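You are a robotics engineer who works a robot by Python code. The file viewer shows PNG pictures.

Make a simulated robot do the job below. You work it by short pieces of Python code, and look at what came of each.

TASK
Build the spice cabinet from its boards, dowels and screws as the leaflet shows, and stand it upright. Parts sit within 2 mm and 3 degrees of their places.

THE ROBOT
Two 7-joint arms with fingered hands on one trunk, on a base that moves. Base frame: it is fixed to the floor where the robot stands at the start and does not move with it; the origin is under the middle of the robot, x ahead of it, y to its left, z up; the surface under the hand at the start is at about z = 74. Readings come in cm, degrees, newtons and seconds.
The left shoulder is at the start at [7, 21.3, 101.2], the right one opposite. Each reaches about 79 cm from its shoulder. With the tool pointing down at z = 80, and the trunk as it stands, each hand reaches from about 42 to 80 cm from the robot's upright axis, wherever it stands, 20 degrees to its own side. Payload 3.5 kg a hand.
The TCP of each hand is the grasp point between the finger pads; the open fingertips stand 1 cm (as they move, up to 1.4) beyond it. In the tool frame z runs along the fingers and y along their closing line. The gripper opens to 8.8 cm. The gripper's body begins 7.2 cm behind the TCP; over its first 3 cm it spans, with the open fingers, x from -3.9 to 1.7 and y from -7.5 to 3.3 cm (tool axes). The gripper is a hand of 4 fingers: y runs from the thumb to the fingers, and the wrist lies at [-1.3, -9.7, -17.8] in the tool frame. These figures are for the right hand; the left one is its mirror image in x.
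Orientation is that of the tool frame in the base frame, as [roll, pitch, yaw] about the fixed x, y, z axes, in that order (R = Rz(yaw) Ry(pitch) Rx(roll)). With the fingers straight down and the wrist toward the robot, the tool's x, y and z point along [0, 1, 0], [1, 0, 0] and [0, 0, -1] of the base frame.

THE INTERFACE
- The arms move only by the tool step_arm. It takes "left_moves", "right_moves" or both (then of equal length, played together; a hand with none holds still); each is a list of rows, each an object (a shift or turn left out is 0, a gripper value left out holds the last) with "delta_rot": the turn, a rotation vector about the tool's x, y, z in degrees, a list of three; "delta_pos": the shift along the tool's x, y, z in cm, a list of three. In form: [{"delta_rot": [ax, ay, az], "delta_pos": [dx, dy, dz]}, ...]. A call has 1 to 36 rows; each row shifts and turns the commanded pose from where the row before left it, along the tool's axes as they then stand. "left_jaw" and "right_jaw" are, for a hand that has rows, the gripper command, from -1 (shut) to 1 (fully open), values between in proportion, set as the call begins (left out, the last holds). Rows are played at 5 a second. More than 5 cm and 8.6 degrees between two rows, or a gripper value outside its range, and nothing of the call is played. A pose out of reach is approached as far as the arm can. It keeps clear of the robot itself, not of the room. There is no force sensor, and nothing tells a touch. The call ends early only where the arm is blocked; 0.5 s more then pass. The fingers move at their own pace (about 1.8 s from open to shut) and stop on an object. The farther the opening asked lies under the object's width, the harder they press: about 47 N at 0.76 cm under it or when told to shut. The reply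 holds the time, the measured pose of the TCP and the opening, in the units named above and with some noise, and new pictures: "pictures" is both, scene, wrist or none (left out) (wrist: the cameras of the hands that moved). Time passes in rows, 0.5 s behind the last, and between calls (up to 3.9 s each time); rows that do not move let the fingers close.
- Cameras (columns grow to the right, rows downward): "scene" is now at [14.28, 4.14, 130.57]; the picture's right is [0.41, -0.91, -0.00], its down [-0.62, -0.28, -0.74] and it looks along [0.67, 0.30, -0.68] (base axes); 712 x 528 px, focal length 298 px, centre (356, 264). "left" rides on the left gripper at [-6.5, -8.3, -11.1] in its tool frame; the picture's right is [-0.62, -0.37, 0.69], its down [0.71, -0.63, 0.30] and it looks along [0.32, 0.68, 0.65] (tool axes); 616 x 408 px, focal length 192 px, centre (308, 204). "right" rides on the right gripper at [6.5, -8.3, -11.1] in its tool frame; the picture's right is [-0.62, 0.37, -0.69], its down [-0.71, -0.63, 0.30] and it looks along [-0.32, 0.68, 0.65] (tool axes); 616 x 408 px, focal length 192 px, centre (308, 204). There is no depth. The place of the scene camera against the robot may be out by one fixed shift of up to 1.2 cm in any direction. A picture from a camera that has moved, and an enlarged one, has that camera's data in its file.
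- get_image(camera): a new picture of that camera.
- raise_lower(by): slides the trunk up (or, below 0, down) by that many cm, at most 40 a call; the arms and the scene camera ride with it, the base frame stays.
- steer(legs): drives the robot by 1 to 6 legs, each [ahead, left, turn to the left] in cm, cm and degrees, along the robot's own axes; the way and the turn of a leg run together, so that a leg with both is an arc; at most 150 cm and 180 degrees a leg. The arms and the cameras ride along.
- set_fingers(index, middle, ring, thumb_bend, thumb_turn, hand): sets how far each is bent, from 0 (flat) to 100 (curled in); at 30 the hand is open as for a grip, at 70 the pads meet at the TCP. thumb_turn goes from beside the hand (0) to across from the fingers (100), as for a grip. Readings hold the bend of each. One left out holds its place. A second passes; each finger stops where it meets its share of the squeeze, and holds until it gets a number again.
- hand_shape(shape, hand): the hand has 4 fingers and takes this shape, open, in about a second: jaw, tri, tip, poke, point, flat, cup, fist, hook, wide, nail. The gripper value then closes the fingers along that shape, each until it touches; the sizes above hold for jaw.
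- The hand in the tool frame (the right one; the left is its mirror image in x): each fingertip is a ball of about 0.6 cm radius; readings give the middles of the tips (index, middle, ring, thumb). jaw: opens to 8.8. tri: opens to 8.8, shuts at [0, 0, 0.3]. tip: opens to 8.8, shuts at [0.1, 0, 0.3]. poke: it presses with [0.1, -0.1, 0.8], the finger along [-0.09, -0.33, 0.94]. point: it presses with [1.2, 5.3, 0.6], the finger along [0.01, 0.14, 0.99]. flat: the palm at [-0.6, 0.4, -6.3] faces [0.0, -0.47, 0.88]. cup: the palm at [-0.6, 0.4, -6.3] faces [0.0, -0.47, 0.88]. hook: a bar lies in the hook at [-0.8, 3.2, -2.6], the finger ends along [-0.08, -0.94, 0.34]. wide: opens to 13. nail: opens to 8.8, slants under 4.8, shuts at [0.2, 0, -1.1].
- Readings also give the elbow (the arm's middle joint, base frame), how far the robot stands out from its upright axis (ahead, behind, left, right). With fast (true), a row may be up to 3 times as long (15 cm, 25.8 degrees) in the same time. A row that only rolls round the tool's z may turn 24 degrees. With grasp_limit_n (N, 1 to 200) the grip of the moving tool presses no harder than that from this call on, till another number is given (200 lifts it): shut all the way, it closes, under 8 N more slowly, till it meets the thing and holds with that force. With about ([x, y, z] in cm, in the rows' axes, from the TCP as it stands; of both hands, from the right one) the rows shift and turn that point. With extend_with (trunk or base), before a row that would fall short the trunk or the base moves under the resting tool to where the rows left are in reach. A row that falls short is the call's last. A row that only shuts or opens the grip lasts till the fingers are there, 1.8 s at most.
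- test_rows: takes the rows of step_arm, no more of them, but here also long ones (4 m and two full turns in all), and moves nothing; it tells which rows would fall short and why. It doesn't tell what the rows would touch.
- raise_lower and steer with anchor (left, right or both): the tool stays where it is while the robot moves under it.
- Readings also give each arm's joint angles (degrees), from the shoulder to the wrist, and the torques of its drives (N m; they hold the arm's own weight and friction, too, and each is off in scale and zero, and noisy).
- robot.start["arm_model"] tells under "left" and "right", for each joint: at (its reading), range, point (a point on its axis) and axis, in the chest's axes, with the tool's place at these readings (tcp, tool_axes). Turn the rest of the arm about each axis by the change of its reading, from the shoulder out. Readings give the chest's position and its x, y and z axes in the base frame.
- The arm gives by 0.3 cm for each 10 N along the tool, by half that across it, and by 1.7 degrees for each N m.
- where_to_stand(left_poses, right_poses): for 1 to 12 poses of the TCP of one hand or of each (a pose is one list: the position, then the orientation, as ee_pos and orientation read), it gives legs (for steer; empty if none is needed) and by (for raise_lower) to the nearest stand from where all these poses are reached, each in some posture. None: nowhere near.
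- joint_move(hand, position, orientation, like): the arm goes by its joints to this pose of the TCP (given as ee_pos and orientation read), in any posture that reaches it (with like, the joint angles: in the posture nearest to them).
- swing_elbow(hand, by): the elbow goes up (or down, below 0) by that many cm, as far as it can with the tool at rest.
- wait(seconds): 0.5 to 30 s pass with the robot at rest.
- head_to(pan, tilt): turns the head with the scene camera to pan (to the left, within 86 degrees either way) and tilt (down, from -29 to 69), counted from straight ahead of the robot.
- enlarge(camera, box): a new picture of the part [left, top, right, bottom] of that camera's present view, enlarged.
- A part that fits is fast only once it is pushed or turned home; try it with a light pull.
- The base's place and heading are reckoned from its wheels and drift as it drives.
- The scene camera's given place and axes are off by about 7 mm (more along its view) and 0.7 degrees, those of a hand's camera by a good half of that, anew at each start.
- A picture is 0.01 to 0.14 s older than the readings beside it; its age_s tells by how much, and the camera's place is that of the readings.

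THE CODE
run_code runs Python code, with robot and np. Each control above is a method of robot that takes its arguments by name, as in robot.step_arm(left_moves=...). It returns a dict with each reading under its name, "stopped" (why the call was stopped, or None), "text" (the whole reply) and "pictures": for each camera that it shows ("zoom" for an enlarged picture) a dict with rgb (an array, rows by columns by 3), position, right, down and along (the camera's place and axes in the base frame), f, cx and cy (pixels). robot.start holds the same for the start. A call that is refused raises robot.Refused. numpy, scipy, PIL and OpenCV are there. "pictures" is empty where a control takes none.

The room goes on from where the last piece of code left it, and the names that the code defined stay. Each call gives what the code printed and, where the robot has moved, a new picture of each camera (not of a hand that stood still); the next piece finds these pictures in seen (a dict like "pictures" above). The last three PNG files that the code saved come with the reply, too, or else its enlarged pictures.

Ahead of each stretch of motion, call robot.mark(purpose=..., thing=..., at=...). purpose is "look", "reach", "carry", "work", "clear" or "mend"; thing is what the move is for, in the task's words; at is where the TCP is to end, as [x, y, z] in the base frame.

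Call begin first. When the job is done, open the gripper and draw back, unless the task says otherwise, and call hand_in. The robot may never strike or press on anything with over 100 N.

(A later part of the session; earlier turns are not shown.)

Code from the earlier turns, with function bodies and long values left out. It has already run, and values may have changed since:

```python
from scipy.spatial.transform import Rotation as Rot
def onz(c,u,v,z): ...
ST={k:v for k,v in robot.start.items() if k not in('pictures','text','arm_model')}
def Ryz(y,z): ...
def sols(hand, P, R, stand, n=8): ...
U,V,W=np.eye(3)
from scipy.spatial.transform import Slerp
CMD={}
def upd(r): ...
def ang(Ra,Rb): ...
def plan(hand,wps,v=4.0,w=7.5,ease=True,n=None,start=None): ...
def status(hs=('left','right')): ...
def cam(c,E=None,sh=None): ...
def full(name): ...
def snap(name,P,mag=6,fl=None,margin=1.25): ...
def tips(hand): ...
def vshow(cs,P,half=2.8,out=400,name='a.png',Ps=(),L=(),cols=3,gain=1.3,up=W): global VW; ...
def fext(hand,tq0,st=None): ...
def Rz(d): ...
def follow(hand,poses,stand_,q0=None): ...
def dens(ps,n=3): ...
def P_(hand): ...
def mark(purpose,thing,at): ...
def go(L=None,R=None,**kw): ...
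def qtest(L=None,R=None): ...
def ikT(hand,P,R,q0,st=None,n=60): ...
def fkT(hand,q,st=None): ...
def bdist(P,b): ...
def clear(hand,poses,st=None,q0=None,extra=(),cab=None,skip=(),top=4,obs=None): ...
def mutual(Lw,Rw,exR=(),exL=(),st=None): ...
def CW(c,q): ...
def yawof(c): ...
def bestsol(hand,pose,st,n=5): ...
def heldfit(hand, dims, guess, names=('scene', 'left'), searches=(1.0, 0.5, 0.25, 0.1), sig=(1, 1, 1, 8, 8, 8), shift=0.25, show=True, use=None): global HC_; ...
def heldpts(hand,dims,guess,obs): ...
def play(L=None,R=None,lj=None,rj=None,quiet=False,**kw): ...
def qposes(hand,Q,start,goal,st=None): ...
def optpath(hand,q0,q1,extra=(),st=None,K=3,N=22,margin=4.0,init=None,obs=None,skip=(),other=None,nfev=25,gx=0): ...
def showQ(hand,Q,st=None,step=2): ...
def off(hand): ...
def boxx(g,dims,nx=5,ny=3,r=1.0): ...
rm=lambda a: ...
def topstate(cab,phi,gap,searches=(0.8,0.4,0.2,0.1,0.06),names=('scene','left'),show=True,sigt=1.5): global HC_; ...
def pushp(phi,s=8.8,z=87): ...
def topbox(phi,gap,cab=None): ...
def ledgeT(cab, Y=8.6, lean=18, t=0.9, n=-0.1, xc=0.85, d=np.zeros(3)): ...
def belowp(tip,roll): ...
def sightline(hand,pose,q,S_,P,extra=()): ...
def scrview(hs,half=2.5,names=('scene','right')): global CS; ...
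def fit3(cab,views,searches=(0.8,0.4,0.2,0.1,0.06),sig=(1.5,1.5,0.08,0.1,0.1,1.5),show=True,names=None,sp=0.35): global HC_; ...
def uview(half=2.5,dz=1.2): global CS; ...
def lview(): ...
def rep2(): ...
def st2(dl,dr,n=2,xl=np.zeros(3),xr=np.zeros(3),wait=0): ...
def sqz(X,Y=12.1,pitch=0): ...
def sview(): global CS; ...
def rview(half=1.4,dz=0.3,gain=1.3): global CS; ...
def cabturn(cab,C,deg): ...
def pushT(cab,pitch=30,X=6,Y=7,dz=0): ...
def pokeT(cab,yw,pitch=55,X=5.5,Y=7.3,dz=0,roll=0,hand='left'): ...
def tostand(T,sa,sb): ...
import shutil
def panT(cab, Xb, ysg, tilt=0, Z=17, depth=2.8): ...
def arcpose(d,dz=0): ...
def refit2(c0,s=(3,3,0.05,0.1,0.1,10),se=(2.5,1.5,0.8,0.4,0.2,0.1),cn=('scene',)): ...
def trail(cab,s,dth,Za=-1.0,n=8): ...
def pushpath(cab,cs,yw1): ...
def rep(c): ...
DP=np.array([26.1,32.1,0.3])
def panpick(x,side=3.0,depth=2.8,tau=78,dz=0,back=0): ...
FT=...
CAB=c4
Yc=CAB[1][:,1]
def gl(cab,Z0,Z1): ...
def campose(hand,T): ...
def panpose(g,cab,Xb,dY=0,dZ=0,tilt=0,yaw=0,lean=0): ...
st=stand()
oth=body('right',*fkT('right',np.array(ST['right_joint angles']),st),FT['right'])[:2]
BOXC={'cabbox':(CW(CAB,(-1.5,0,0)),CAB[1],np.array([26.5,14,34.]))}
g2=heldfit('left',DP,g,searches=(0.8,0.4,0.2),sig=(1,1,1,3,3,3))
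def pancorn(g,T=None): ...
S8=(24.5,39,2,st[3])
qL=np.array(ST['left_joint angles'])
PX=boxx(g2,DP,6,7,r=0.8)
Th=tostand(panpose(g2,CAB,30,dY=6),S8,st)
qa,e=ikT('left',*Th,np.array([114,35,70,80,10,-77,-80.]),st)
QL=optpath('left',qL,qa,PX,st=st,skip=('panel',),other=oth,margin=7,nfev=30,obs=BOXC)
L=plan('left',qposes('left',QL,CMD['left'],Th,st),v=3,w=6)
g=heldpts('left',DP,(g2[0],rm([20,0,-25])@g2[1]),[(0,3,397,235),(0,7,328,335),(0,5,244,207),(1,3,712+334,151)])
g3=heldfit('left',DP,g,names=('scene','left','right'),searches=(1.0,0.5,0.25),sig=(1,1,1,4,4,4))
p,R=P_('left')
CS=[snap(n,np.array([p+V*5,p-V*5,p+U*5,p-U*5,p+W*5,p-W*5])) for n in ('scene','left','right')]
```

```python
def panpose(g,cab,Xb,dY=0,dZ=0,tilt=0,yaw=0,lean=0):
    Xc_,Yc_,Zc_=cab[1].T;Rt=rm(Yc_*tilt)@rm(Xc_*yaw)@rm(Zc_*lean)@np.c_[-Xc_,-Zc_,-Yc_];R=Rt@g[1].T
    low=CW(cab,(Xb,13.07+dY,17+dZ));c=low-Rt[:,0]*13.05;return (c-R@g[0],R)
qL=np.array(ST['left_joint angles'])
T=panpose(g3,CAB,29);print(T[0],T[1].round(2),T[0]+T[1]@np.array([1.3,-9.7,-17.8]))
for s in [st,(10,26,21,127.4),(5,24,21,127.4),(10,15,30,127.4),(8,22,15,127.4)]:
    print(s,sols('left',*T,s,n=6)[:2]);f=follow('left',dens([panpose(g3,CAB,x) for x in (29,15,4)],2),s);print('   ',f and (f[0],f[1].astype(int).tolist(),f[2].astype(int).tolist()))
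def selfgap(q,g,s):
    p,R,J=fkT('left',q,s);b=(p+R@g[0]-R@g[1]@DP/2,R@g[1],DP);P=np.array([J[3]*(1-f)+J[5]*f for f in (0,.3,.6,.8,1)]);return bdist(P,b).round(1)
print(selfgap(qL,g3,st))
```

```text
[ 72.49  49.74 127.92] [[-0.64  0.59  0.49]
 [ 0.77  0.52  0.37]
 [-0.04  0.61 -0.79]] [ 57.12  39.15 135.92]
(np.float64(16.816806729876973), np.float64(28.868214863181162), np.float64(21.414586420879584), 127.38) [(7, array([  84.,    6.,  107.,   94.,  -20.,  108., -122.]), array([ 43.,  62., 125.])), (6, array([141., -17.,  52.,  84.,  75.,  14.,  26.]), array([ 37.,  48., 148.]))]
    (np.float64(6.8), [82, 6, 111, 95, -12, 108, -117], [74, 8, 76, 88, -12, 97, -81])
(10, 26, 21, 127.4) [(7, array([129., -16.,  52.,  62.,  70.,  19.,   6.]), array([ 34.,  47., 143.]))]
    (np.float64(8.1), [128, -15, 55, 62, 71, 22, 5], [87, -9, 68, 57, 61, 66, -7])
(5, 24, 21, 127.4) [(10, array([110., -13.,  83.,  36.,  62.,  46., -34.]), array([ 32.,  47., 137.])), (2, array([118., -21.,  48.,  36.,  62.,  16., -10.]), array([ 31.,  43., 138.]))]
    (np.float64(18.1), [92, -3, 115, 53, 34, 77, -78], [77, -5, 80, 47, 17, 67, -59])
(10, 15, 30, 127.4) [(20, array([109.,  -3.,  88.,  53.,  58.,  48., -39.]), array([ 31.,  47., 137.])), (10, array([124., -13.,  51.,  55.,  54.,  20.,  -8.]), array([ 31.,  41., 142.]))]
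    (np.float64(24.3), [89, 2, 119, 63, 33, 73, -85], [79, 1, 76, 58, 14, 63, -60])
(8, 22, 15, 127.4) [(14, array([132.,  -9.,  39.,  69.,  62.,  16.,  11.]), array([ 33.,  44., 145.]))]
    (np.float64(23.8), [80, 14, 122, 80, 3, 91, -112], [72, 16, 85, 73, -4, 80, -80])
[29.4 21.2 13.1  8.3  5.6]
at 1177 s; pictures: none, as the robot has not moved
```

```python
for s in [(12,10,30,127.4),(14,12,22,127.4),(14,5,30,127.4),(16,8,22,127.4),(12,18,12,127.4),(16,0,35,127.4)]:
    f=follow('left',dens([panpose(g3,CAB,x) for x in (29,15,4)],2),s,q0=np.array([109,0,88,53,58,48,-39.]));print(s,f and (f[0],f[1].astype(int).tolist(),f[2].astype(int).tolist()))
def yawpath(T0,T1,total,n=12,bump=np.zeros(3),lead=1.0):
    Rr=(Rz(-total)@T1[1]);sl=Slerp([0,1],Rot.from_matrix([T0[1],Rr]));out=[]
    for t in np.arange(1,n+1)/n: out.append((T0[0]*(1-t**lead)+T1[0]*t**lead+bump*np.sin(np.pi*t),Rz(total*t)@sl(t).as_matrix()))
    return out
for S8 in [(14,12,22,127.4),(12,10,30,127.4)]:
    Th=tostand(panpose(g3,CAB,30,dY=3),S8,st);tot=90+yawof(CAB)+180-70-(S8[2]-st[2]);print(Th[0],tot)
    for lead in (1,0.7):
        ps=yawpath(CMD['left'],Th,tot,lead=lead);q=qL;o_=[]
        for T in ps:
            q,e=ikT('left',*T,q,st);o_.append((q.round().astype(int).tolist(),round(e,1),selfgap(q,g3,st)[2:].tolist()))
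        print(lead,*o_[1::2],sep='\n  ');print(qtest(plan('left',ps,v=2.5,w=5)))
```

```text
(12, 10, 30, 127.4) (np.float64(27.2), [110, 7, 85, 63, 57, 46, -37], [88, 5, 63, 63, 26, 57, -37])
(14, 12, 22, 127.4) (np.float64(11.4), [116, 18, 80, 80, 73, 48, -17], [95, 13, 57, 79, 46, 64, -11])
(14, 5, 30, 127.4) (np.float64(31.4), [111, 16, 82, 69, 53, 44, -39], [91, 12, 58, 67, 20, 54, -38])
(16, 8, 22, 127.4) (np.float64(14.7), [116, 27, 80, 86, 69, 49, -21], [97, 21, 53, 85, 37, 64, -18])
(12, 18, 12, 127.4) (np.float64(6.2), [129, 14, 59, 86, 78, 36, 7], [104, -2, 33, 81, 67, 46, 35])
(16, 0, 35, 127.4) (np.float64(34.8), [111, 15, 80, 64, 44, 38, -47], [89, 12, 58, 62, 11, 47, -47])
[ 74.51  68.76 128.9 ] 133.2842344630428
1
  ([123, 51, 68, 90, 20, -67, -76], np.float64(0.0), [13.0, 8.1, 5.6])
  ([122, 58, 73, 96, 24, -44, -72], np.float64(0.0), [12.4, 7.7, 5.6])
  ([121, 61, 77, 104, 27, -18, -65], np.float64(0.0), [11.7, 7.2, 5.6])
  ([121, 56, 78, 108, 33, 10, -55], np.float64(0.0), [11.2, 6.8, 5.6])
  ([123, 43, 75, 104, 47, 33, -38], np.float64(0.0), [11.0, 6.8, 5.6])
  ([129, 18, 60, 85, 63, 36, -9], np.float64(0.0), [11.2, 7.2, 5.6])
(True, 'every row is in reach ')
0.7
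  ([122, 45, 64, 79, 15, -73, -76], np.float64(0.0), [13.3, 8.3, 5.6])
  ([122, 52, 69, 86, 19, -50, -72], np.float64(0.0), [12.7, 7.9, 5.6])
  ([121, 56, 73, 95, 24, -22, -66], np.float64(0.0), [12.1, 7.4, 5.6])
  ([121, 54, 76, 102, 31, 7, -57], np.float64(0.0), [11.4, 7.0, 5.6])
  ([122, 42, 75, 100, 44, 32, -40], np.float64(0.0), [11.0, 6.8, 5.6])
  ([129, 18, 60, 85, 63, 36, -9], np.float64(0.0), [11.2, 7.2, 5.6])
(True, 'every row is in reach ')
[ 81.77  62.02 128.9 ] 125.28423446304281
1
  ([122, 48, 68, 87, 18, -68, -75], np.float64(0.0), [13.1, 8.2, 5.6])
  ([120, 51, 72, 92, 20, -45, -70], np.float64(0.0), [12.6, 7.8, 5.6])
  ([120, 51, 74, 97, 22, -20, -64], np.float64(0.0), [12.2, 7.5, 5.6])
  ([120, 45, 75, 99, 27, 7, -56], np.float64(0.0), [11.8, 7.2, 5.6])
  ([120, 31, 74, 91, 38, 28, -42], np.float64(0.0), [11.4, 7.1, 5.6])
  ([117, 9, 73, 66, 55, 37, -29], np.float64(0.0), [10.8, 6.7, 5.6])
(True, 'every row is in reach ')
0.7
  ([119, 40, 66, 75, 13, -73, -74], np.float64(0.0), [13.3, 8.3, 5.6])
  ([119, 44, 68, 80, 14, -51, -69], np.float64(0.0), [12.9, 8.1, 5.6])
  ([119, 45, 70, 87, 18, -24, -64], np.float64(0.0), [12.5, 7.7, 5.6])
  ([119, 41, 72, 91, 24, 3, -56], np.float64(0.0), [12.0, 7.4, 5.6])
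  ([119, 29, 73, 87, 36, 26, -44], np.float64(0.0), [11.5, 7.1, 5.6])
  ([117, 9, 73, 66, 55, 37, -29], np.float64(0.0), [10.7, 6.7, 5.6])
(True, 'every row is in reach ')
at 1177 s; pictures: scene
```

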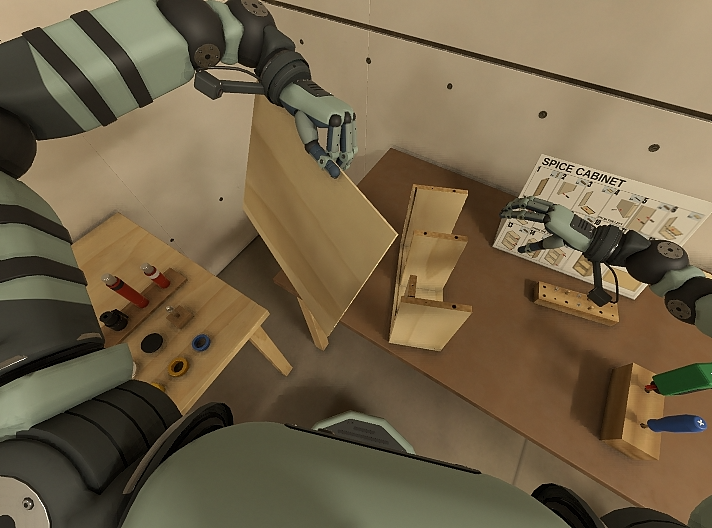

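```python
S8=(14,5,30,127.4);Th=tostand(panpose(g3,CAB,30,dY=3),S8,st);tot=90+yawof(CAB)+180-70-(S8[2]-st[2]);print(Th[0],tot)
ps=yawpath(CMD['left'],Th,tot,n=10,lead=0.7);PX=boxx(g3,DP,6,7,r=0.8)
clear('left',ps,extra=PX,skip=('panel',),obs=BOXC);mutual(ps,[CMD['right']],FT['right'],PX)
mark('mend','back panel',Th[0])
go(L=plan('left',ps[:4],v=2.5,w=5),quiet=True);status(('left',));p,R=P_('left');print(np.round([R.T@(t-p) for t in tips('left')],2),ST['left_bend'])
g4=heldfit('left',DP,g3,names=('scene','left'),searches=(1.5,0.8,0.4,0.2),sig=(1,1,1,4,4,4));print('TCP in panel',(g4[1].T@-g4[0]).round(2))
```

```text
[ 80.54  67.27 128.9 ] 125.28423446304281
left ikerr 0.0 [(4.4, 'cabbox', 'board', 4), (4.8, 'bot', 'board', 6), (5.1, 'shelf', 'board', 4), (6.5, 'rail', 'board', 2)] q [118, 18, 71, 70, 50, 36, -34]
mutual (15.6, 'board', 'f', 3)
left at [ 66.93  61.21 128.24] dev [ 0.41  0.2  -0.41] rot [0.3 0.3 1.1] open 0.0 q [117, 47, 74, 80, 23, -42, -73]
[[-0.44  0.1   0.29]
 [ 0.84 -0.26  0.16]
 [ 2.31  0.18  0.02]
 [-1.44  0.08 -0.04]] [71.0, 73.0, 72.0, 70.0, 94.0]
fit [ 61.53  62.3  119.67   0.03  -1.9   -0.73] n 80 inl 34 edges 7 sd [0.27 0.23 0.14 0.43 0.38 0.95] shift [ 0.   -0.05 -0.02 -0.06]
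in hand [-0.74 -8.59  5.42] [-1.2  0.6  1.5]
TCP in panel [-9.42  3.1  -2.34]
at 1180 s; pictures: scene, left, a.png
```

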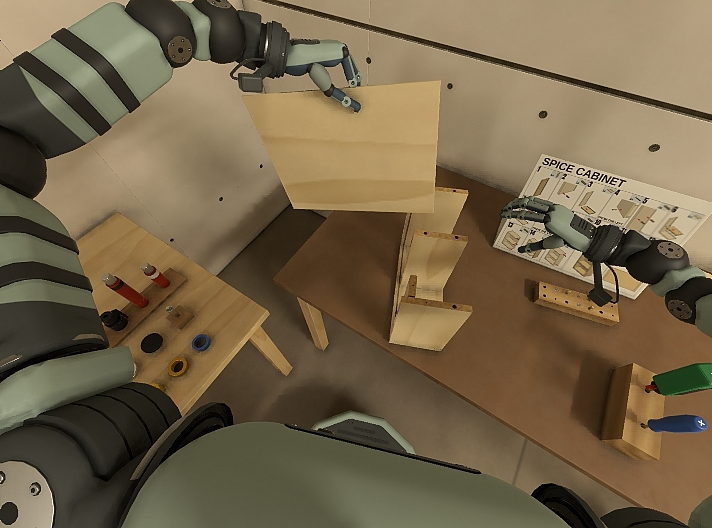

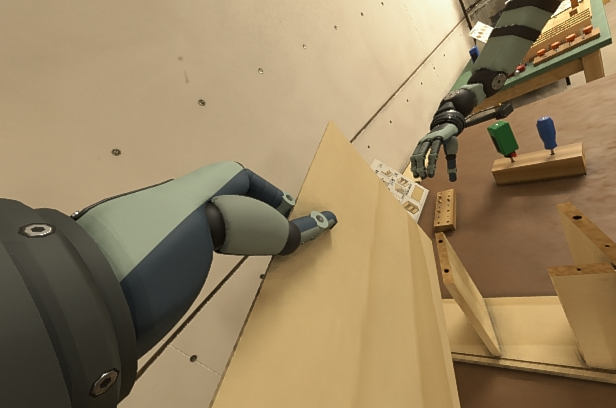

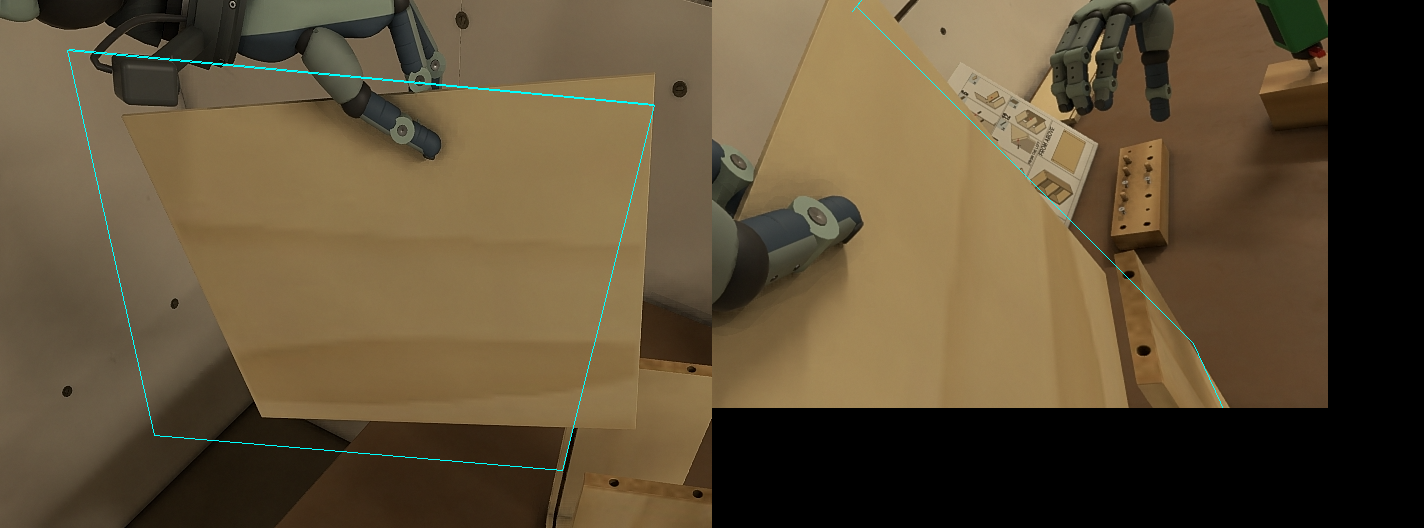

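```python
HC_=[full('scene'),full('left')]
g=heldpts('left',DP,g3,[(0,3,441,81),(0,7,433,212),(0,5,293,208),(0,1,243,95),(1,3,712+331,122),(1,7,712+432,243)])
g4=heldfit('left',DP,g,names=('scene','left','right'),searches=(0.8,0.4,0.2),sig=(1,1,1,4,4,4));shutil.copy('a.png','s1.png')
def grep(g):
    print(pancorn(g).round(1).tolist());print('TCP in panel',(g[1].T@-g[0]).round(2));p,R=P_('left');print('gravity in panel',(R@g[1]).T@-W,'axes in tool',g[1].T.round(2).tolist());print('tips in panel',[(g[1].T@(R.T@(t-p)-g[0])).round(1).tolist() for t in tips('left')],ST['left_bend'])
grep(g4)
p,R=P_('left');CS=[snap(n,np.array([p+V*5,p-V*5,p+U*5,p-U*5,p+W*5,p-W*5])) for n in ('scene','left','right')];vshow(CS,p,half=5,out=520)
print(ST['text'][:1500] if 'text' in ST else ST.keys())
```

```text
pts [ 65.9   61.6  117.8   -7.52 -15.95  -8.55] 4.5
fit [ 65.45  61.61 118.09  -0.36  -1.08   0.  ] n 589 inl 411 edges 19 sd [0.1  0.06 0.05 0.09 0.1  0.11] shift [ 0.25  0.04  0.04  0.06 -0.33 -0.07]
in hand [ 1.68 -6.18  8.01] [-1.   0.3  0.4]
[[58.9, 78.4, 128.2], [70.5, 49.1, 133.7], [60.1, 74.1, 102.5], [71.7, 44.7, 108.0]]
TCP in panel [-9.85  2.66 -1.05]
gravity in panel [ 0.98 -0.17 -0.02] axes in tool [[0.14, -0.36, 0.92], [-0.47, 0.8, 0.38], [-0.87, -0.48, -0.06]]
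tips in panel [[-9.7, 3.1, -0.7], [-9.5, 2.1, -1.7], [-9.6, 1.7, -3.2], [-10.1, 3.4, 0.2]] [71.0, 73.0, 72.0, 70.0, 94.0]
dict_keys(['stopped', 'time_s', 'left_ee_pos', 'left_orientation', 'left_opening', 'left_shape', 'left_bend', 'left_fingertips', 'left_joint angles', 'left_joint torques', 'left_elbow', 'right_ee_pos', 'right_orientation', 'right_opening', 'right_shape', 'right_bend', 'right_fingertips', 'right_joint angles', 'right_joint torques', 'right_elbow', 'trunk travel left (down, up)', 'robot x, y, heading', 'stands out', 'chest position', 'chest axes', 'head pan, tilt', "right joints allow a turn about the tool's z of", "left joints allow a turn about the tool's z of", 'cut short', 'stopped in row 3 (right hand)', 'stopped in row 2 (left hand)'])
at 1180 s; pictures: s1.png, a.png
```

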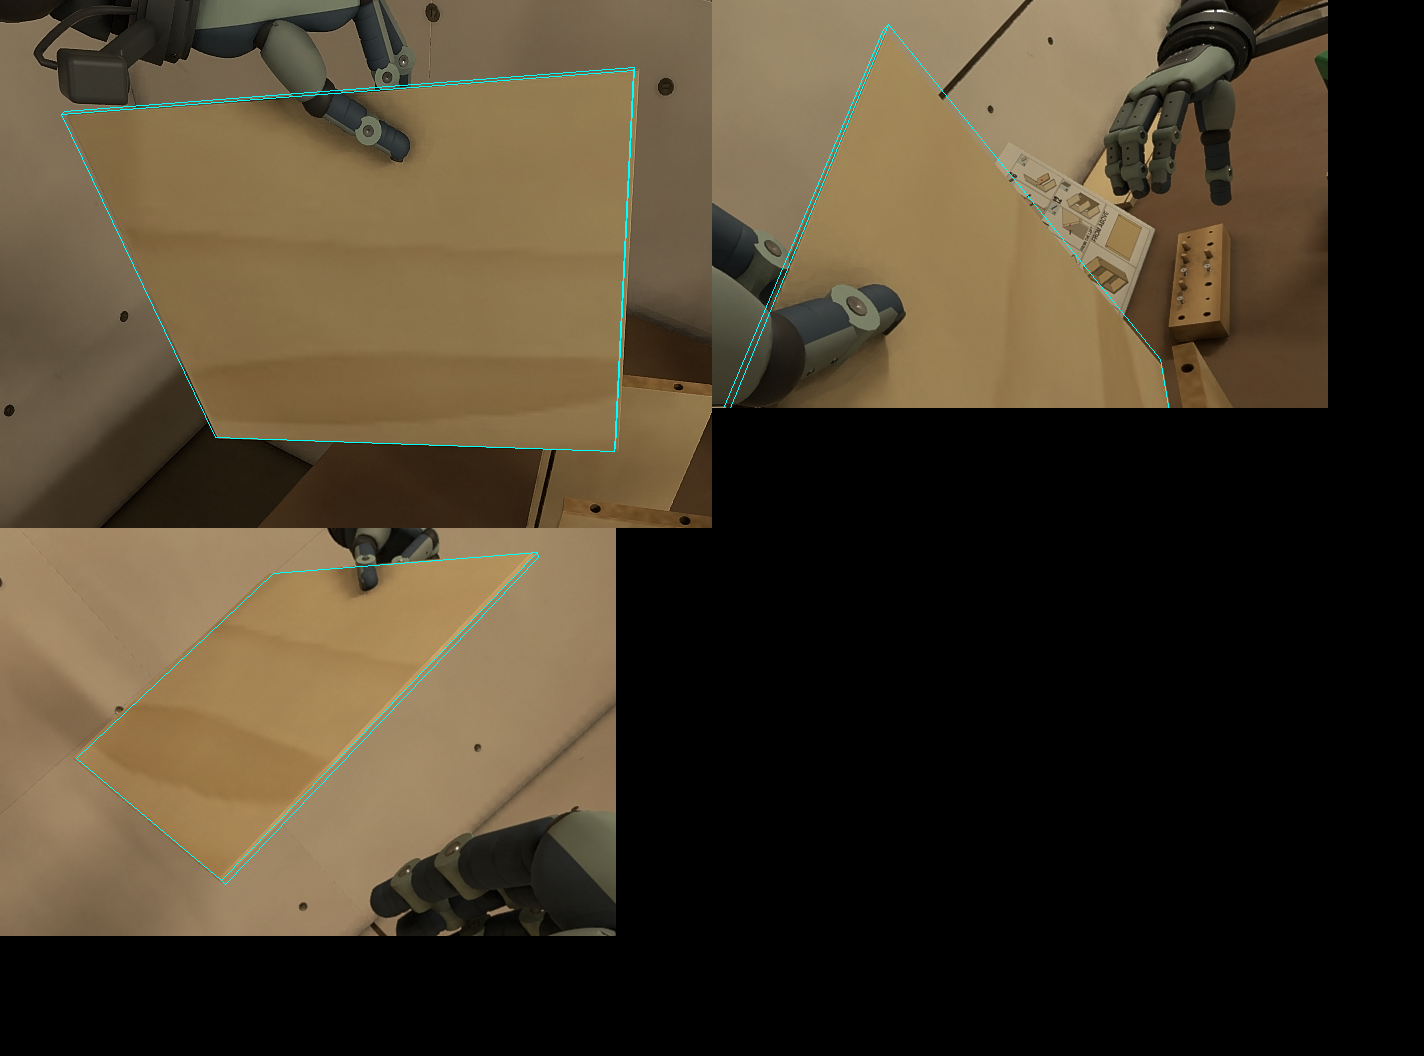

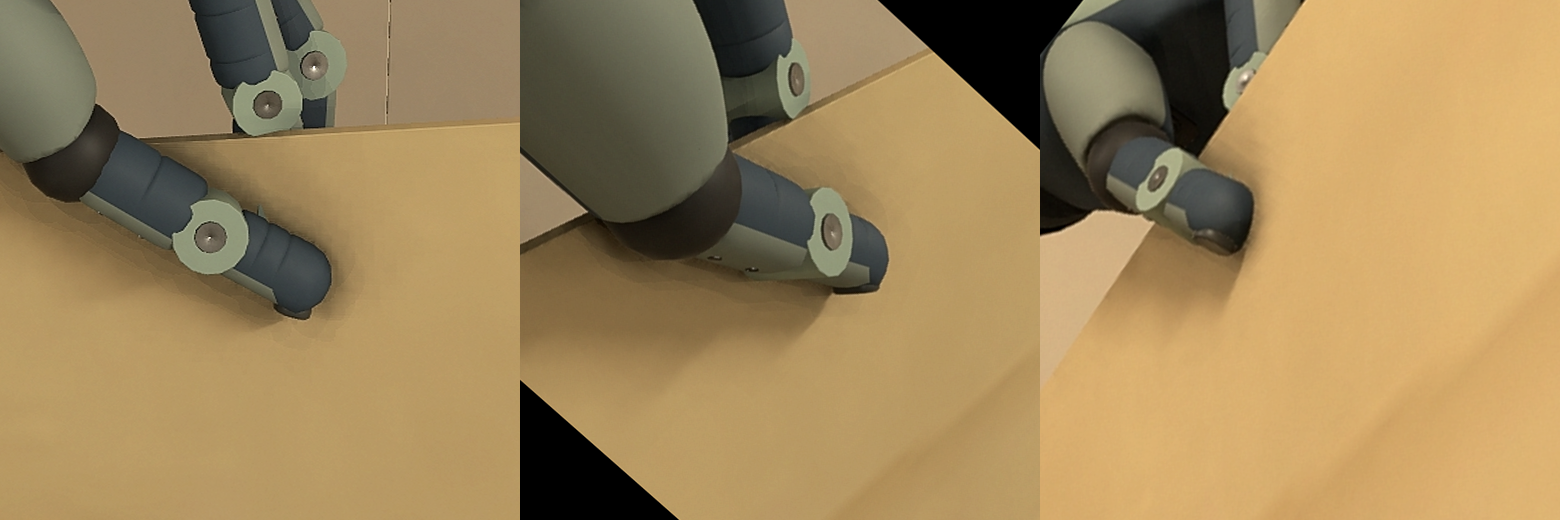

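```python
for s in [(14,5,30,127.4),(16,0,35,127.4),(18,-2,40,127.4),(20,-4,45,127.4),(20,2,38,127.4)]:
    o_=[]
    for g in (g4,g3):
        f=follow('left',dens([panpose(g,CAB,x) for x in (29,15,4)],2),s,q0=np.array([109,0,88,53,58,48,-39.]));o_.append(f and (float(f[0]),f[1].astype(int).tolist()))
    print(s,o_)
B0=[]
for i in range(2):
    upd(robot.wait(seconds=0.7));B0.append(ST['left_bend']);print(ST['left_bend'])
g5=heldfit('left',DP,g4,names=('scene','left','right'),searches=(0.8,0.4,0.2),sig=(1,1,1,4,4,4),show=False);grep(g5)
```

```text
(14, 5, 30, 127.4) [(14.2, [112, 2, 91, 39, 70, 34, -36]), (31.4, [111, 16, 82, 69, 53, 44, -39])]
(16, 0, 35, 127.4) [(21.2, [111, 0, 91, 32, 63, 29, -46]), (34.8, [111, 15, 80, 64, 44, 38, -47])]
(18, -2, 40, 127.4) [(17.8, [110, -5, 92, 26, 59, 26, -51]), (31.7, [110, 12, 79, 62, 40, 34, -49])]
(20, -4, 45, 127.4) [(13.0, [108, -10, 105, 18, 54, 31, -67]), (28.4, [110, 8, 80, 58, 37, 30, -53])]
(20, 2, 38, 127.4) [(13.8, [114, 5, 89, 52, 70, 30, -31]), (33.6, [112, 17, 82, 76, 50, 42, -40])]
[70.0, 74.0, 72.0, 72.0, 95.0]
[71.0, 74.0, 72.0, 73.0, 94.0]
fit [ 65.47  60.85 118.06  -3.65  -0.31   3.36] n 575 inl 408 edges 19 sd [0.11 0.06 0.05 0.1  0.1  0.12] shift [ 0.28 -0.03 -0.01 -0.09 -0.28 -0.07]
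in hand [ 1.34 -5.83  8.42] [-3.4 -0.9 -3.5]
[[57.9, 77.9, 127.0], [71.1, 49.6, 134.5], [59.6, 72.0, 101.6], [72.8, 43.7, 109.1]]
TCP in panel [-9.92  2.75 -0.93]
gravity in panel [ 0.97 -0.23 -0.04] axes in tool [[0.1, -0.31, 0.94], [-0.42, 0.85, 0.33], [-0.9, -0.43, -0.05]]
tips in panel [[-9.7, 3.1, -0.7], [-9.7, 2.0, -1.4], [-9.7, 1.7, -2.9], [-10.1, 3.6, 0.3]] [71.0, 74.0, 72.0, 73.0, 94.0]
at 1182 s; pictures: scene, 4042_zoom.png, 4044_zoom.png, 4046_zoom.png
```

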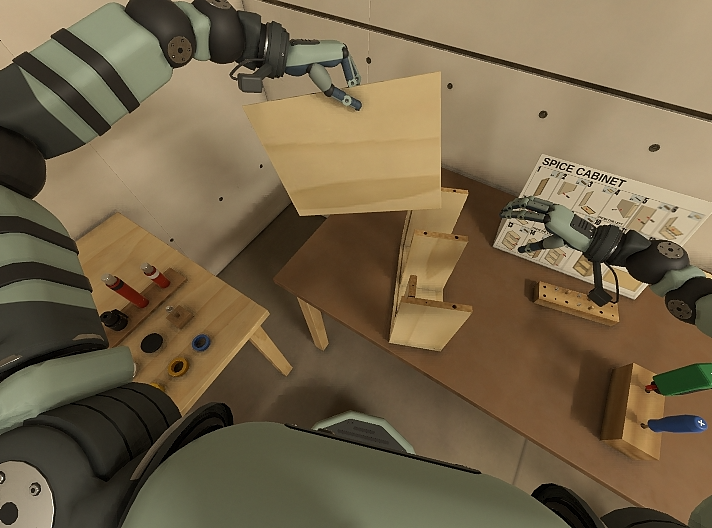

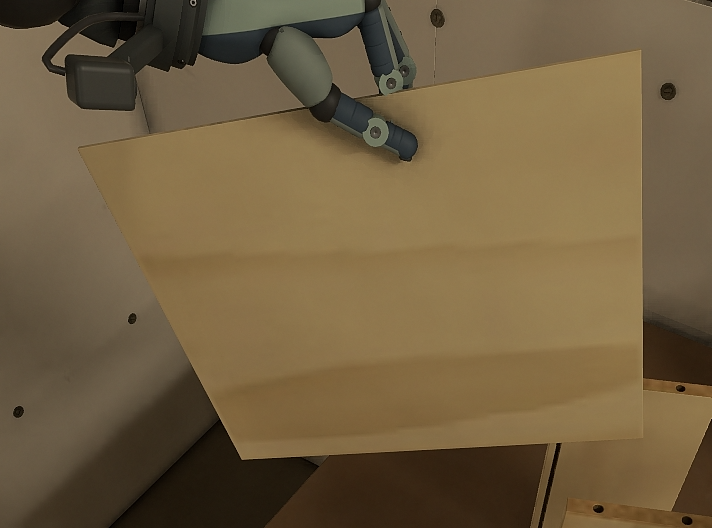

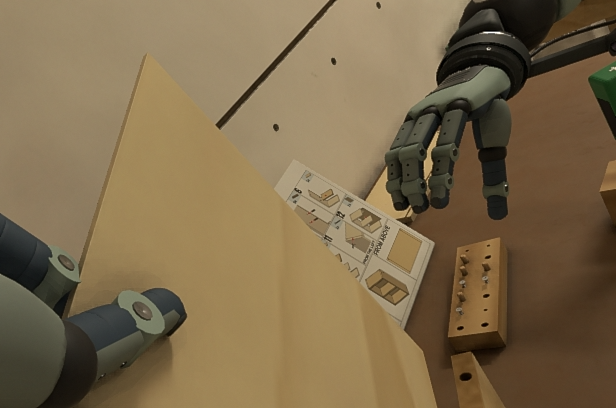

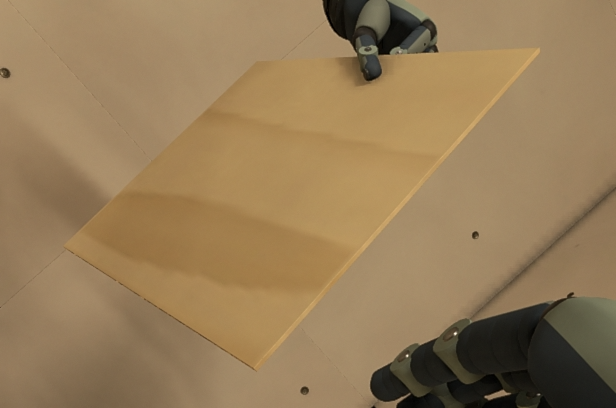

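```python
fs=full('scene');k=cam(fs);print([onz(k,*a,74.08).round(1) for a in ((275,277),(392,149),(400,358))])
def standpose(g,low,yaw,tilt):
    # low: the far-left lower corner ; yaw: direction from the near end to it ; tilt: near end raised
    d=Rz(yaw)@U;e1=-d;e0=-W;n=np.cross(e0,e1);Rt=rm(np.cross(e1,W)*tilt)@np.c_[e0,e1,n];R=Rt@g[1].T
    c=np.array(low,float)-Rt[:,0]*13.05+Rt[:,1]*16.05;return (c-R@g[0],R)
for yw,low in ((70,(68,76.5)),(60,(72,76)),(80,(64,77))):
    T1=standpose(g5,(*low,78),yw,14);T2=standpose(g5,(*low,74.1),yw,0)
    print(yw,pancorn(g5,T1).round(0).tolist(),pancorn(g5,T2)[3].round(1),'cab gap %.1f'%((pancorn(g5,T2)[3]-CAB[0])@Yc-14))
    print(follow('left',dens([CMD['left'],T1,T2],4),st,np.array(ST['left_joint angles']))[:3])
```

```text
[array([52.1, 81.4, 74.1]), array([126.4,  82.2,  74.1]), array([52. , 36.6, 74.1])]
70 [[70.0, 82.0, 103.0], [59.0, 53.0, 111.0], [68.0, 77.0, 78.0], [57.0, 47.0, 86.0]] [56.9 46.4 74.1] cab gap 3.5
(np.float64(-2.0), array([117.,  47.,  74.,  79.,  22., -44., -73.]), array([ 87.,  21.,  37.,  45., -33., -74., -85.]))
60 [[75.0, 82.0, 103.0], [59.0, 55.0, 111.0], [72.0, 76.0, 78.0], [56.0, 49.0, 86.0]] [55.8 48.3 74.1] cab gap 5.7
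(np.float64(-4.7), array([117.,  47.,  74.,  79.,  22., -44., -73.]), array([  80.,   11.,   46.,   21.,  -11.,  -95., -107.]))
80 [[65.0, 83.0, 103.0], [60.0, 53.0, 111.0], [64.0, 77.0, 78.0], [58.0, 46.0, 86.0]] [58.3 45.4 74.1] cab gap 2.1
(np.float64(27.6), array([117.,  47.,  74.,  79.,  22., -44., -73.]), array([ 95.,  27.,  36.,  64., -21., -58., -92.]))
at 1182 s; pictures: none, as the robot has not moved
```

```python
low=(61.5,79.3);T0=standpose(g5,(*low,99),84,14);T1=standpose(g5,(*low,77.5),82,14);PX=boxx(g5,DP,6,7,r=0.5)
L=plan('left',[T0,T1],v=3.2,w=6.5);print(len(L));clear('left',L,extra=PX,skip=('panel',),obs=BOXC)
mark('mend','back panel',standpose(g5,(*low,74.1),82,0)[0])
go(L=L,quiet=True);status(('left',));print(ST['left_bend'])
g6=heldfit('left',DP,g5,names=('scene','left'),searches=(2,1,0.5,0.25),sig=(1,1,1,6,6,6));grep(g6)
```

```text
13
left ikerr 0.0 [(3.2, 'table', 'board', 12), (4.8, 'cabbox', 'board', 7), (6.1, 'rail', 'board', 7), (6.7, 'top', 'board', 12)] q [86, 36, 59, 46, -12, -86, -91]
left at [ 60.74  66.74 103.97] dev [ 0.09  0.14 -0.36] rot [0.2 0.4 1.1] open 0.0 q [88, 37, 60, 49, 0, -83, -101]
[77.0, 77.0, 74.0, 84.0, 88.0]
fit [59.58 66.36 93.49 -2.08 10.51  2.11] n 165 inl 57 edges 11 sd [0.2  0.17 0.12 0.22 0.28 0.37] shift [ 0.13 -0.09  0.   -0.07]
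in hand [ 0.98 -5.36  9.03] [ 0.5 -8.  -7.4]
[[62.6, 85.3, 101.2], [61.6, 54.6, 110.4], [57.3, 78.1, 76.6], [56.3, 47.4, 85.9]]
TCP in panel [-10.19   2.61   0.84]
gravity in panel [ 0.94 -0.29 -0.19] axes in tool [[-0.07, -0.32, 0.94], [-0.35, 0.89, 0.28], [-0.93, -0.31, -0.18]]
tips in panel [[-10.1, 1.6, 1.7], [-10.3, 1.1, 0.6], [-10.4, 1.3, -1.0], [-12.0, 4.9, 2.3]] [77.0, 77.0, 74.0, 84.0, 88.0]
at 1185 s; pictures: scene, left, a.png
```

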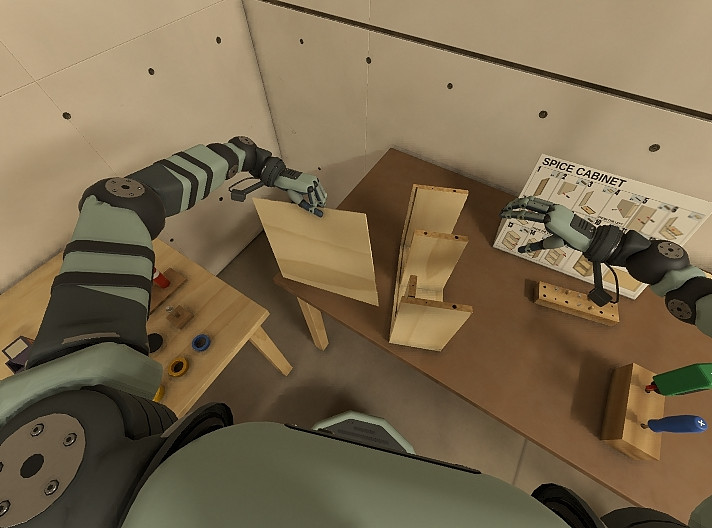

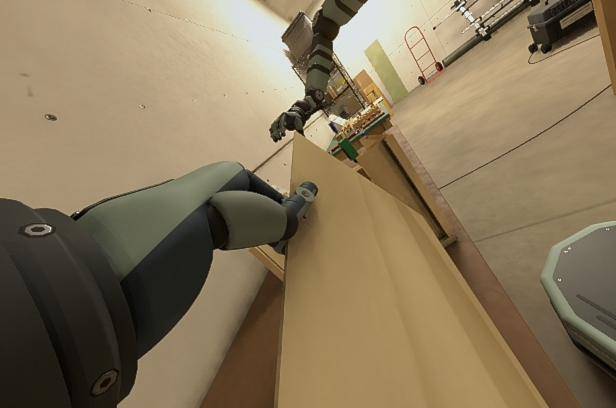

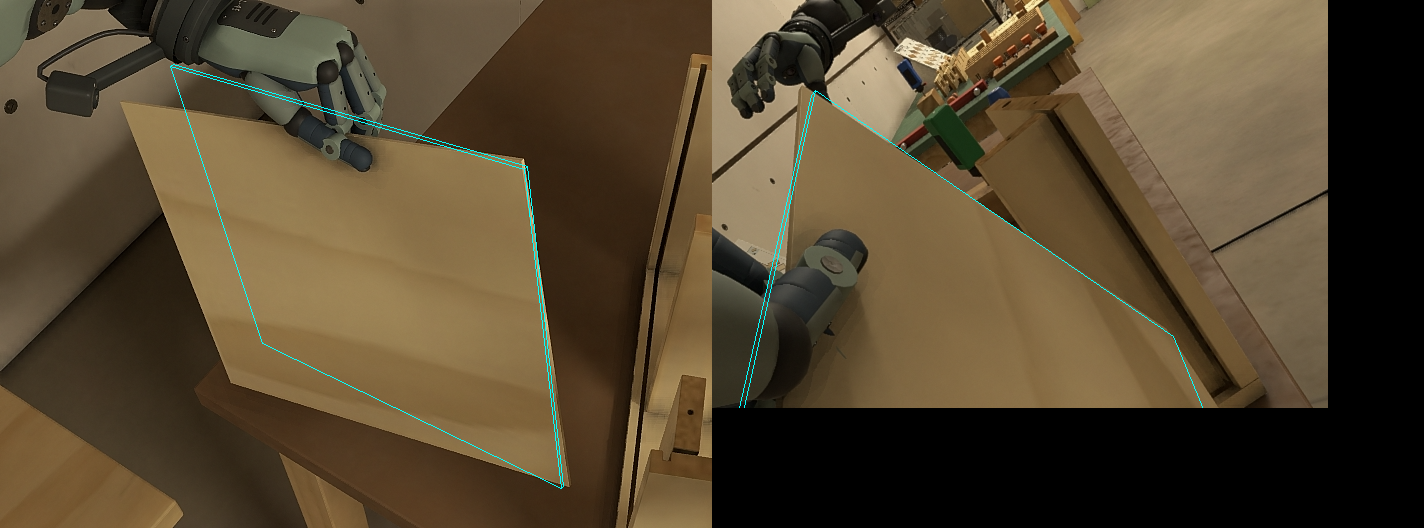

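```python
def refitP(obs,g0,names=('scene','left')):
    global HC_
    HC_=[full('scene'),full('left')];g=heldpts('left',DP,g0,obs)
    g=heldfit('left',DP,g,names=names,searches=(0.8,0.4,0.2),sig=(1,1,1,4,4,4));grep(g);return g
g6=refitP([(0,3,365,212),(0,7,378,305),(0,5,282,276),(0,1,252,197),(1,3,712+295,131),(1,7,712+423,216)],g5)
```

```text
pts [57.34 66.43 94.2  -2.49 13.05 10.62] 2.6
fit [57.38 66.5  94.08 -0.25 -0.14  0.24] n 398 inl 238 edges 14 sd [0.13 0.14 0.09 0.13 0.15 0.12] shift [ 0.17  0.24  0.06 -0.18]
in hand [-1.17 -5.93  8.52] [-0.3  0.1 -0.1]
[[57.8, 85.7, 101.7], [61.9, 55.2, 110.8], [52.6, 77.8, 77.4], [56.6, 47.3, 86.5]]
TCP in panel [-9.95  3.01 -1.01]
gravity in panel [ 0.93 -0.28 -0.23] axes in tool [[-0.08, -0.29, 0.95], [-0.2, 0.94, 0.27], [-0.98, -0.17, -0.13]]
tips in panel [[-9.9, 1.9, -0.3], [-10.1, 1.6, -1.5], [-10.2, 2.0, -3.0], [-11.7, 5.1, 0.8]] [77.0, 77.0, 74.0, 84.0, 88.0]
at 1185 s; pictures: a.png
```

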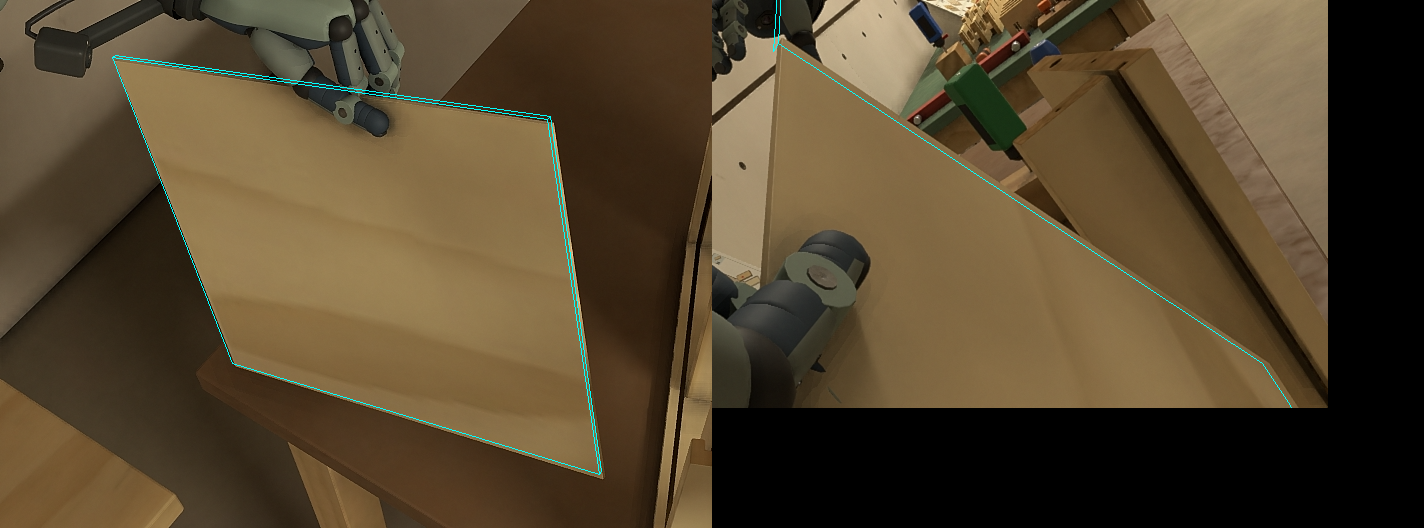

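```python
low=(59.5,79.0);T1=standpose(g6,(*low,75.8),91,15);T1b=standpose(g6,(*low,74.4),91,9);T2=standpose(g6,(*low,74.5),91,1.5)
o=off('left');wp=[(T[0]-o,T[1]) for T in (T1,T1b,T2)]
for T in (T1,T2): print(T[0].round(1),pancorn(g6,T).round(1).tolist(),'| if g5',pancorn(g5,T).round(1).tolist()[2:])
L=plan('left',wp,v=2.2,w=5);print(len(L),follow('left',L,st,np.array(ST['left_joint angles']))[:3],qtest(L))
```

```text
[ 60.7  66.6 103. ] [[59.2, 85.8, 101.0], [59.8, 54.8, 109.3], [59.4, 79.0, 75.8], [59.9, 48.0, 84.1]] | if g5 [[67.7, 80.4, 77.6], [61.0, 49.4, 82.7]]
[60.8 60.6 98. ] [[59.3, 79.7, 100.6], [59.9, 47.6, 101.4], [59.4, 79.0, 74.5], [59.9, 46.9, 75.3]] | if g5 [[67.7, 79.9, 76.5], [61.0, 48.6, 74.3]]
8 (np.float64(30.8), array([ 87.,  37.,  59.,  48.,  -6., -84., -99.]), array([101.,  29.,  25.,  70., -34., -52., -95.])) (True, 'every row is in reach ')
at 1185 s; pictures: scene
```

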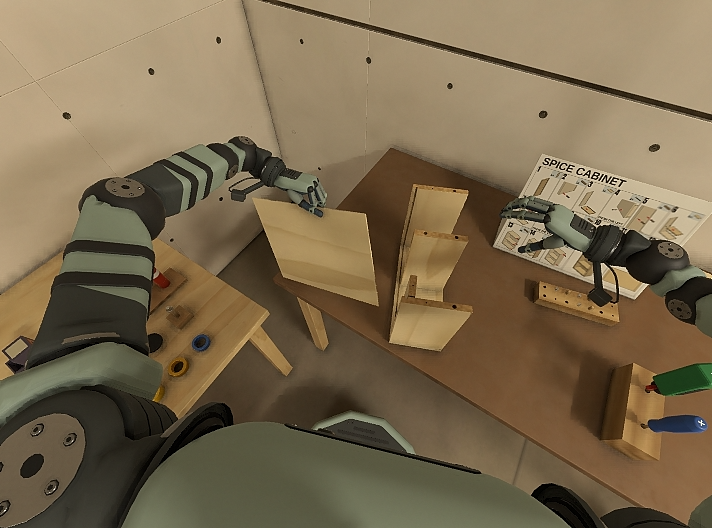

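```python
tq=np.array(ST['left_joint torques']);play(L=L,quiet=True);status(('left',));print(ST['left_bend'])
g7=heldfit('left',DP,g6,names=('scene','left'),searches=(2,1,0.5,0.25),sig=(1,1,1,6,6,6));grep(g7)
```

```text
left at [60.93 60.62 98.06] dev [ 0.18  0.18 -0.3 ] rot [0.2 0.4 1. ] open 0.0 q [98, 37, 46, 75, 1, -53, -117]
[78.0, 78.0, 74.0, 84.0, 88.0]
fit [59.39 62.91 87.94 -1.59  0.28  1.8 ] n 376 inl 244 edges 14 sd [0.15 0.18 0.12 0.15 0.16 0.15] shift [ 0.24  0.25 -0.02 -0.17]
in hand [-1.64 -5.63  8.7 ] [-1.3 -0.  -2. ]
[[58.3, 79.6, 100.2], [60.4, 47.6, 101.8], [58.1, 78.2, 74.1], [60.2, 46.2, 75.7]]
TCP in panel [-10.01   2.89  -1.26]
gravity in panel [ 1.   -0.05 -0.01] axes in tool [[-0.09, -0.27, 0.96], [-0.17, 0.95, 0.25], [-0.98, -0.14, -0.13]]
tips in panel [[-10.1, 1.4, -0.6], [-10.4, 1.5, -1.8], [-10.3, 2.0, -3.3], [-11.9, 5.1, 0.7]] [78.0, 78.0, 74.0, 84.0, 88.0]
at 1188 s; pictures: scene, left, a.png
```

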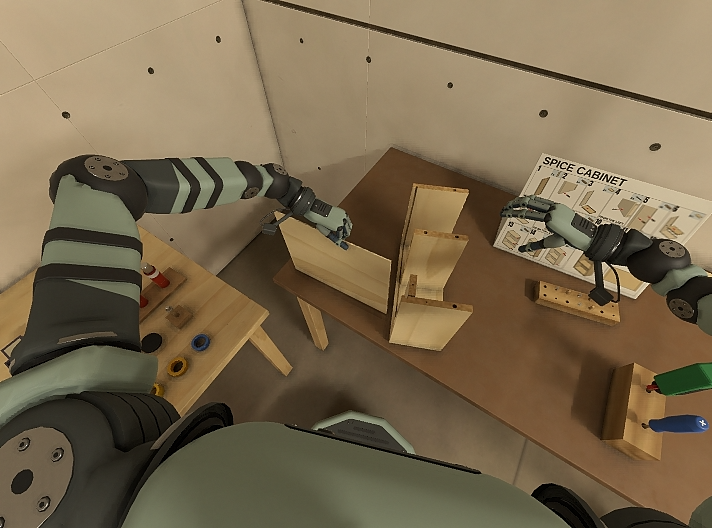

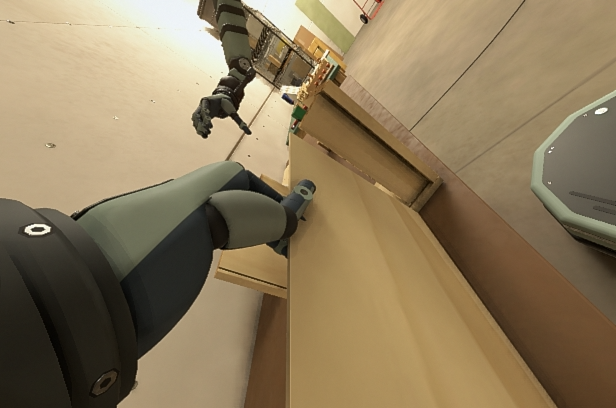

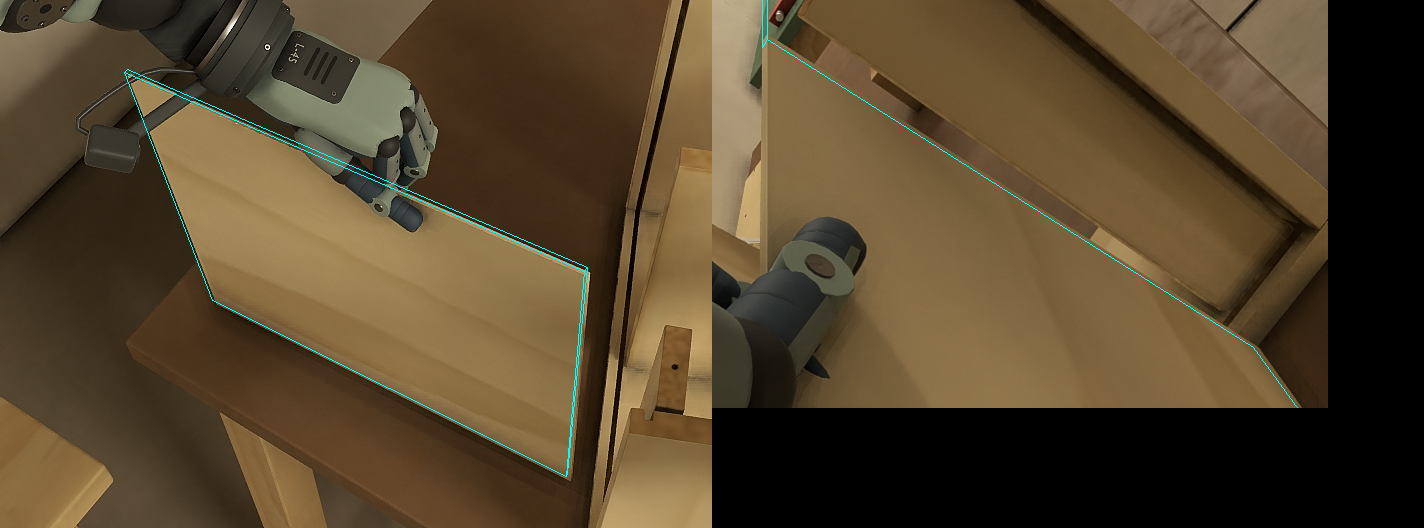

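```python
p,R=CMD['left'];L=plan('left',[p+np.array([0.05,-0.9,-1.1])],n=2,ease=False);play(L=L,quiet=True)
g8=heldfit('left',DP,g7,names=('scene','left'),searches=(1.2,0.6,0.3),sig=(1,1,1,4,4,4),show=False);grep(g8);print(fext('left',tq).round(1))
C4=pancorn(g8);p,R=P_('left');nT=R@g8[1][:,2];ctr=p+R@g8[0];topc=ctr+W*13.05;print(nT,ctr)
Tsq=(np.array([ctr[0],ctr[1],97.15]),Ryz(-nT*[1,1,0],-W));print(ang(Tsq[1],R),bestsol('left',Tsq,st))
o=off('left');L=plan('left',[(Tsq[0]-o,Tsq[1])],w=6.5);print(len(L),qtest(L))
bx=(ctr-R@g8[1]@DP/2,R@g8[1],DP);Rw=R@g8[1]
for i,(pp,RR) in enumerate(L):
    a=min(2.6,0.3+0.55*i);print(i,[ (Rw.T@(pp+o+RR@np.array(t)-ctr)).round(1).tolist() for t in ([-.5,a,.4],[2.3,a,.1],[0,-a,.3],[0,-2.9,-3.5],[-0.6,0.4,-6.3])])
```

```text
fit [59.44 62.53 87.23  2.59  0.32  0.21] n 385 inl 225 edges 14 sd [0.17 0.18 0.13 0.17 0.19 0.18] shift [ 0.05  0.2   0.02 -0.01]
in hand [-1.46 -5.85  8.34] [2.6 0.3 0.1]
[[58.4, 78.5, 100.4], [60.6, 46.4, 100.2], [58.0, 78.6, 74.3], [60.2, 46.6, 74.1]]
TCP in panel [-9.84  2.79 -1.12]
gravity in panel [ 1.    0.01 -0.02] axes in tool [[-0.08, -0.31, 0.95], [-0.17, 0.94, 0.3], [-0.98, -0.13, -0.13]]
tips in panel [[-9.8, 1.2, -0.6], [-10.1, 1.3, -1.6], [-10.2, 1.8, -3.2], [-12.0, 5.0, 0.9]] [78.0, 78.0, 74.0, 87.0, 88.0]
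[-2.   2.3  5.2]
[-1.   -0.07  0.02] [59.44 62.53 87.23]
82.62036323556893 (29, [125, 6, 6, 110, -5, 19, -22])
15 (True, 'every row is in reach ')
0 [[-9.5, 3.2, -0.7], [-10.0, 2.5, -3.4], [-9.5, 2.5, -1.1], [-12.2, -1.1, -0.1], [-15.9, 1.3, 0.3]]
1 [[-9.7, 3.5, -0.8], [-10.1, 2.6, -3.4], [-9.3, 1.8, -0.8], [-12.3, -1.1, 0.3], [-15.9, 1.3, 0.4]]
2 [[-9.9, 3.8, -1.0], [-10.2, 2.6, -3.5], [-9.2, 1.1, -0.4], [-12.4, -1.2, 0.7], [-16.0, 1.3, 0.5]]
3 [[-10.0, 4.0, -1.3], [-10.3, 2.6, -3.7], [-9.0, 0.5, 0.1], [-12.5, -1.2, 1.1], [-16.0, 1.3, 0.5]]
4 [[-10.1, 4.2, -1.8], [-10.4, 2.5, -4.0], [-9.0, -0.1, 0.7], [-12.5, -1.1, 1.5], [-16.1, 1.3, 0.5]]
5 [[-10.1, 3.9, -2.0], [-10.3, 2.0, -4.0], [-9.0, -0.2, 1.0], [-12.6, -1.1, 1.8], [-16.1, 1.2, 0.5]]
6 [[-10.0, 3.6, -2.1], [-10.3, 1.4, -4.0], [-9.1, -0.2, 1.3], [-12.7, -1.0, 2.1], [-16.1, 1.2, 0.5]]
7 [[-10.0, 3.2, -2.2], [-10.2, 0.9, -3.9], [-9.1, -0.3, 1.6], [-12.8, -0.9, 2.3], [-16.2, 1.2, 0.4]]
8 [[-9.9, 2.8, -2.3], [-10.1, 0.3, -3.7], [-9.2, -0.3, 1.9], [-12.9, -0.8, 2.6], [-16.2, 1.1, 0.4]]
9 [[-9.8, 2.3, -2.4], [-10.0, -0.2, -3.5], [-9.3, -0.2, 2.1], [-13.0, -0.7, 2.7], [-16.2, 1.0, 0.3]]
10 [[-9.8, 1.9, -2.5], [-10.0, -0.8, -3.3], [-9.4, -0.2, 2.3], [-13.1, -0.5, 2.9], [-16.2, 0.9, 0.2]]
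11 [[-9.7, 1.4, -2.5], [-9.9, -1.3, -3.1], [-9.4, -0.2, 2.5], [-13.2, -0.4, 3.0], [-16.2, 0.8, 0.1]]
12 [[-9.6, 1.0, -2.5], [-9.9, -1.8, -2.8], [-9.5, -0.1, 2.6], [-13.3, -0.2, 3.1], [-16.2, 0.7, -0.0]]
13 [[-9.6, 0.6, -2.5], [-9.9, -2.2, -2.6], [-9.6, -0.1, 2.7], [-13.3, -0.1, 3.1], [-16.2, 0.5, -0.1]]
14 [[-9.6, 0.4, -2.4], [-9.8, -2.4, -2.4], [-9.6, -0.1, 2.8], [-13.4, -0.1, 3.1], [-16.2, 0.5, -0.1]]
at 1188 s; pictures: scene, left, 4072_zoom.png, 4074_zoom.png
```

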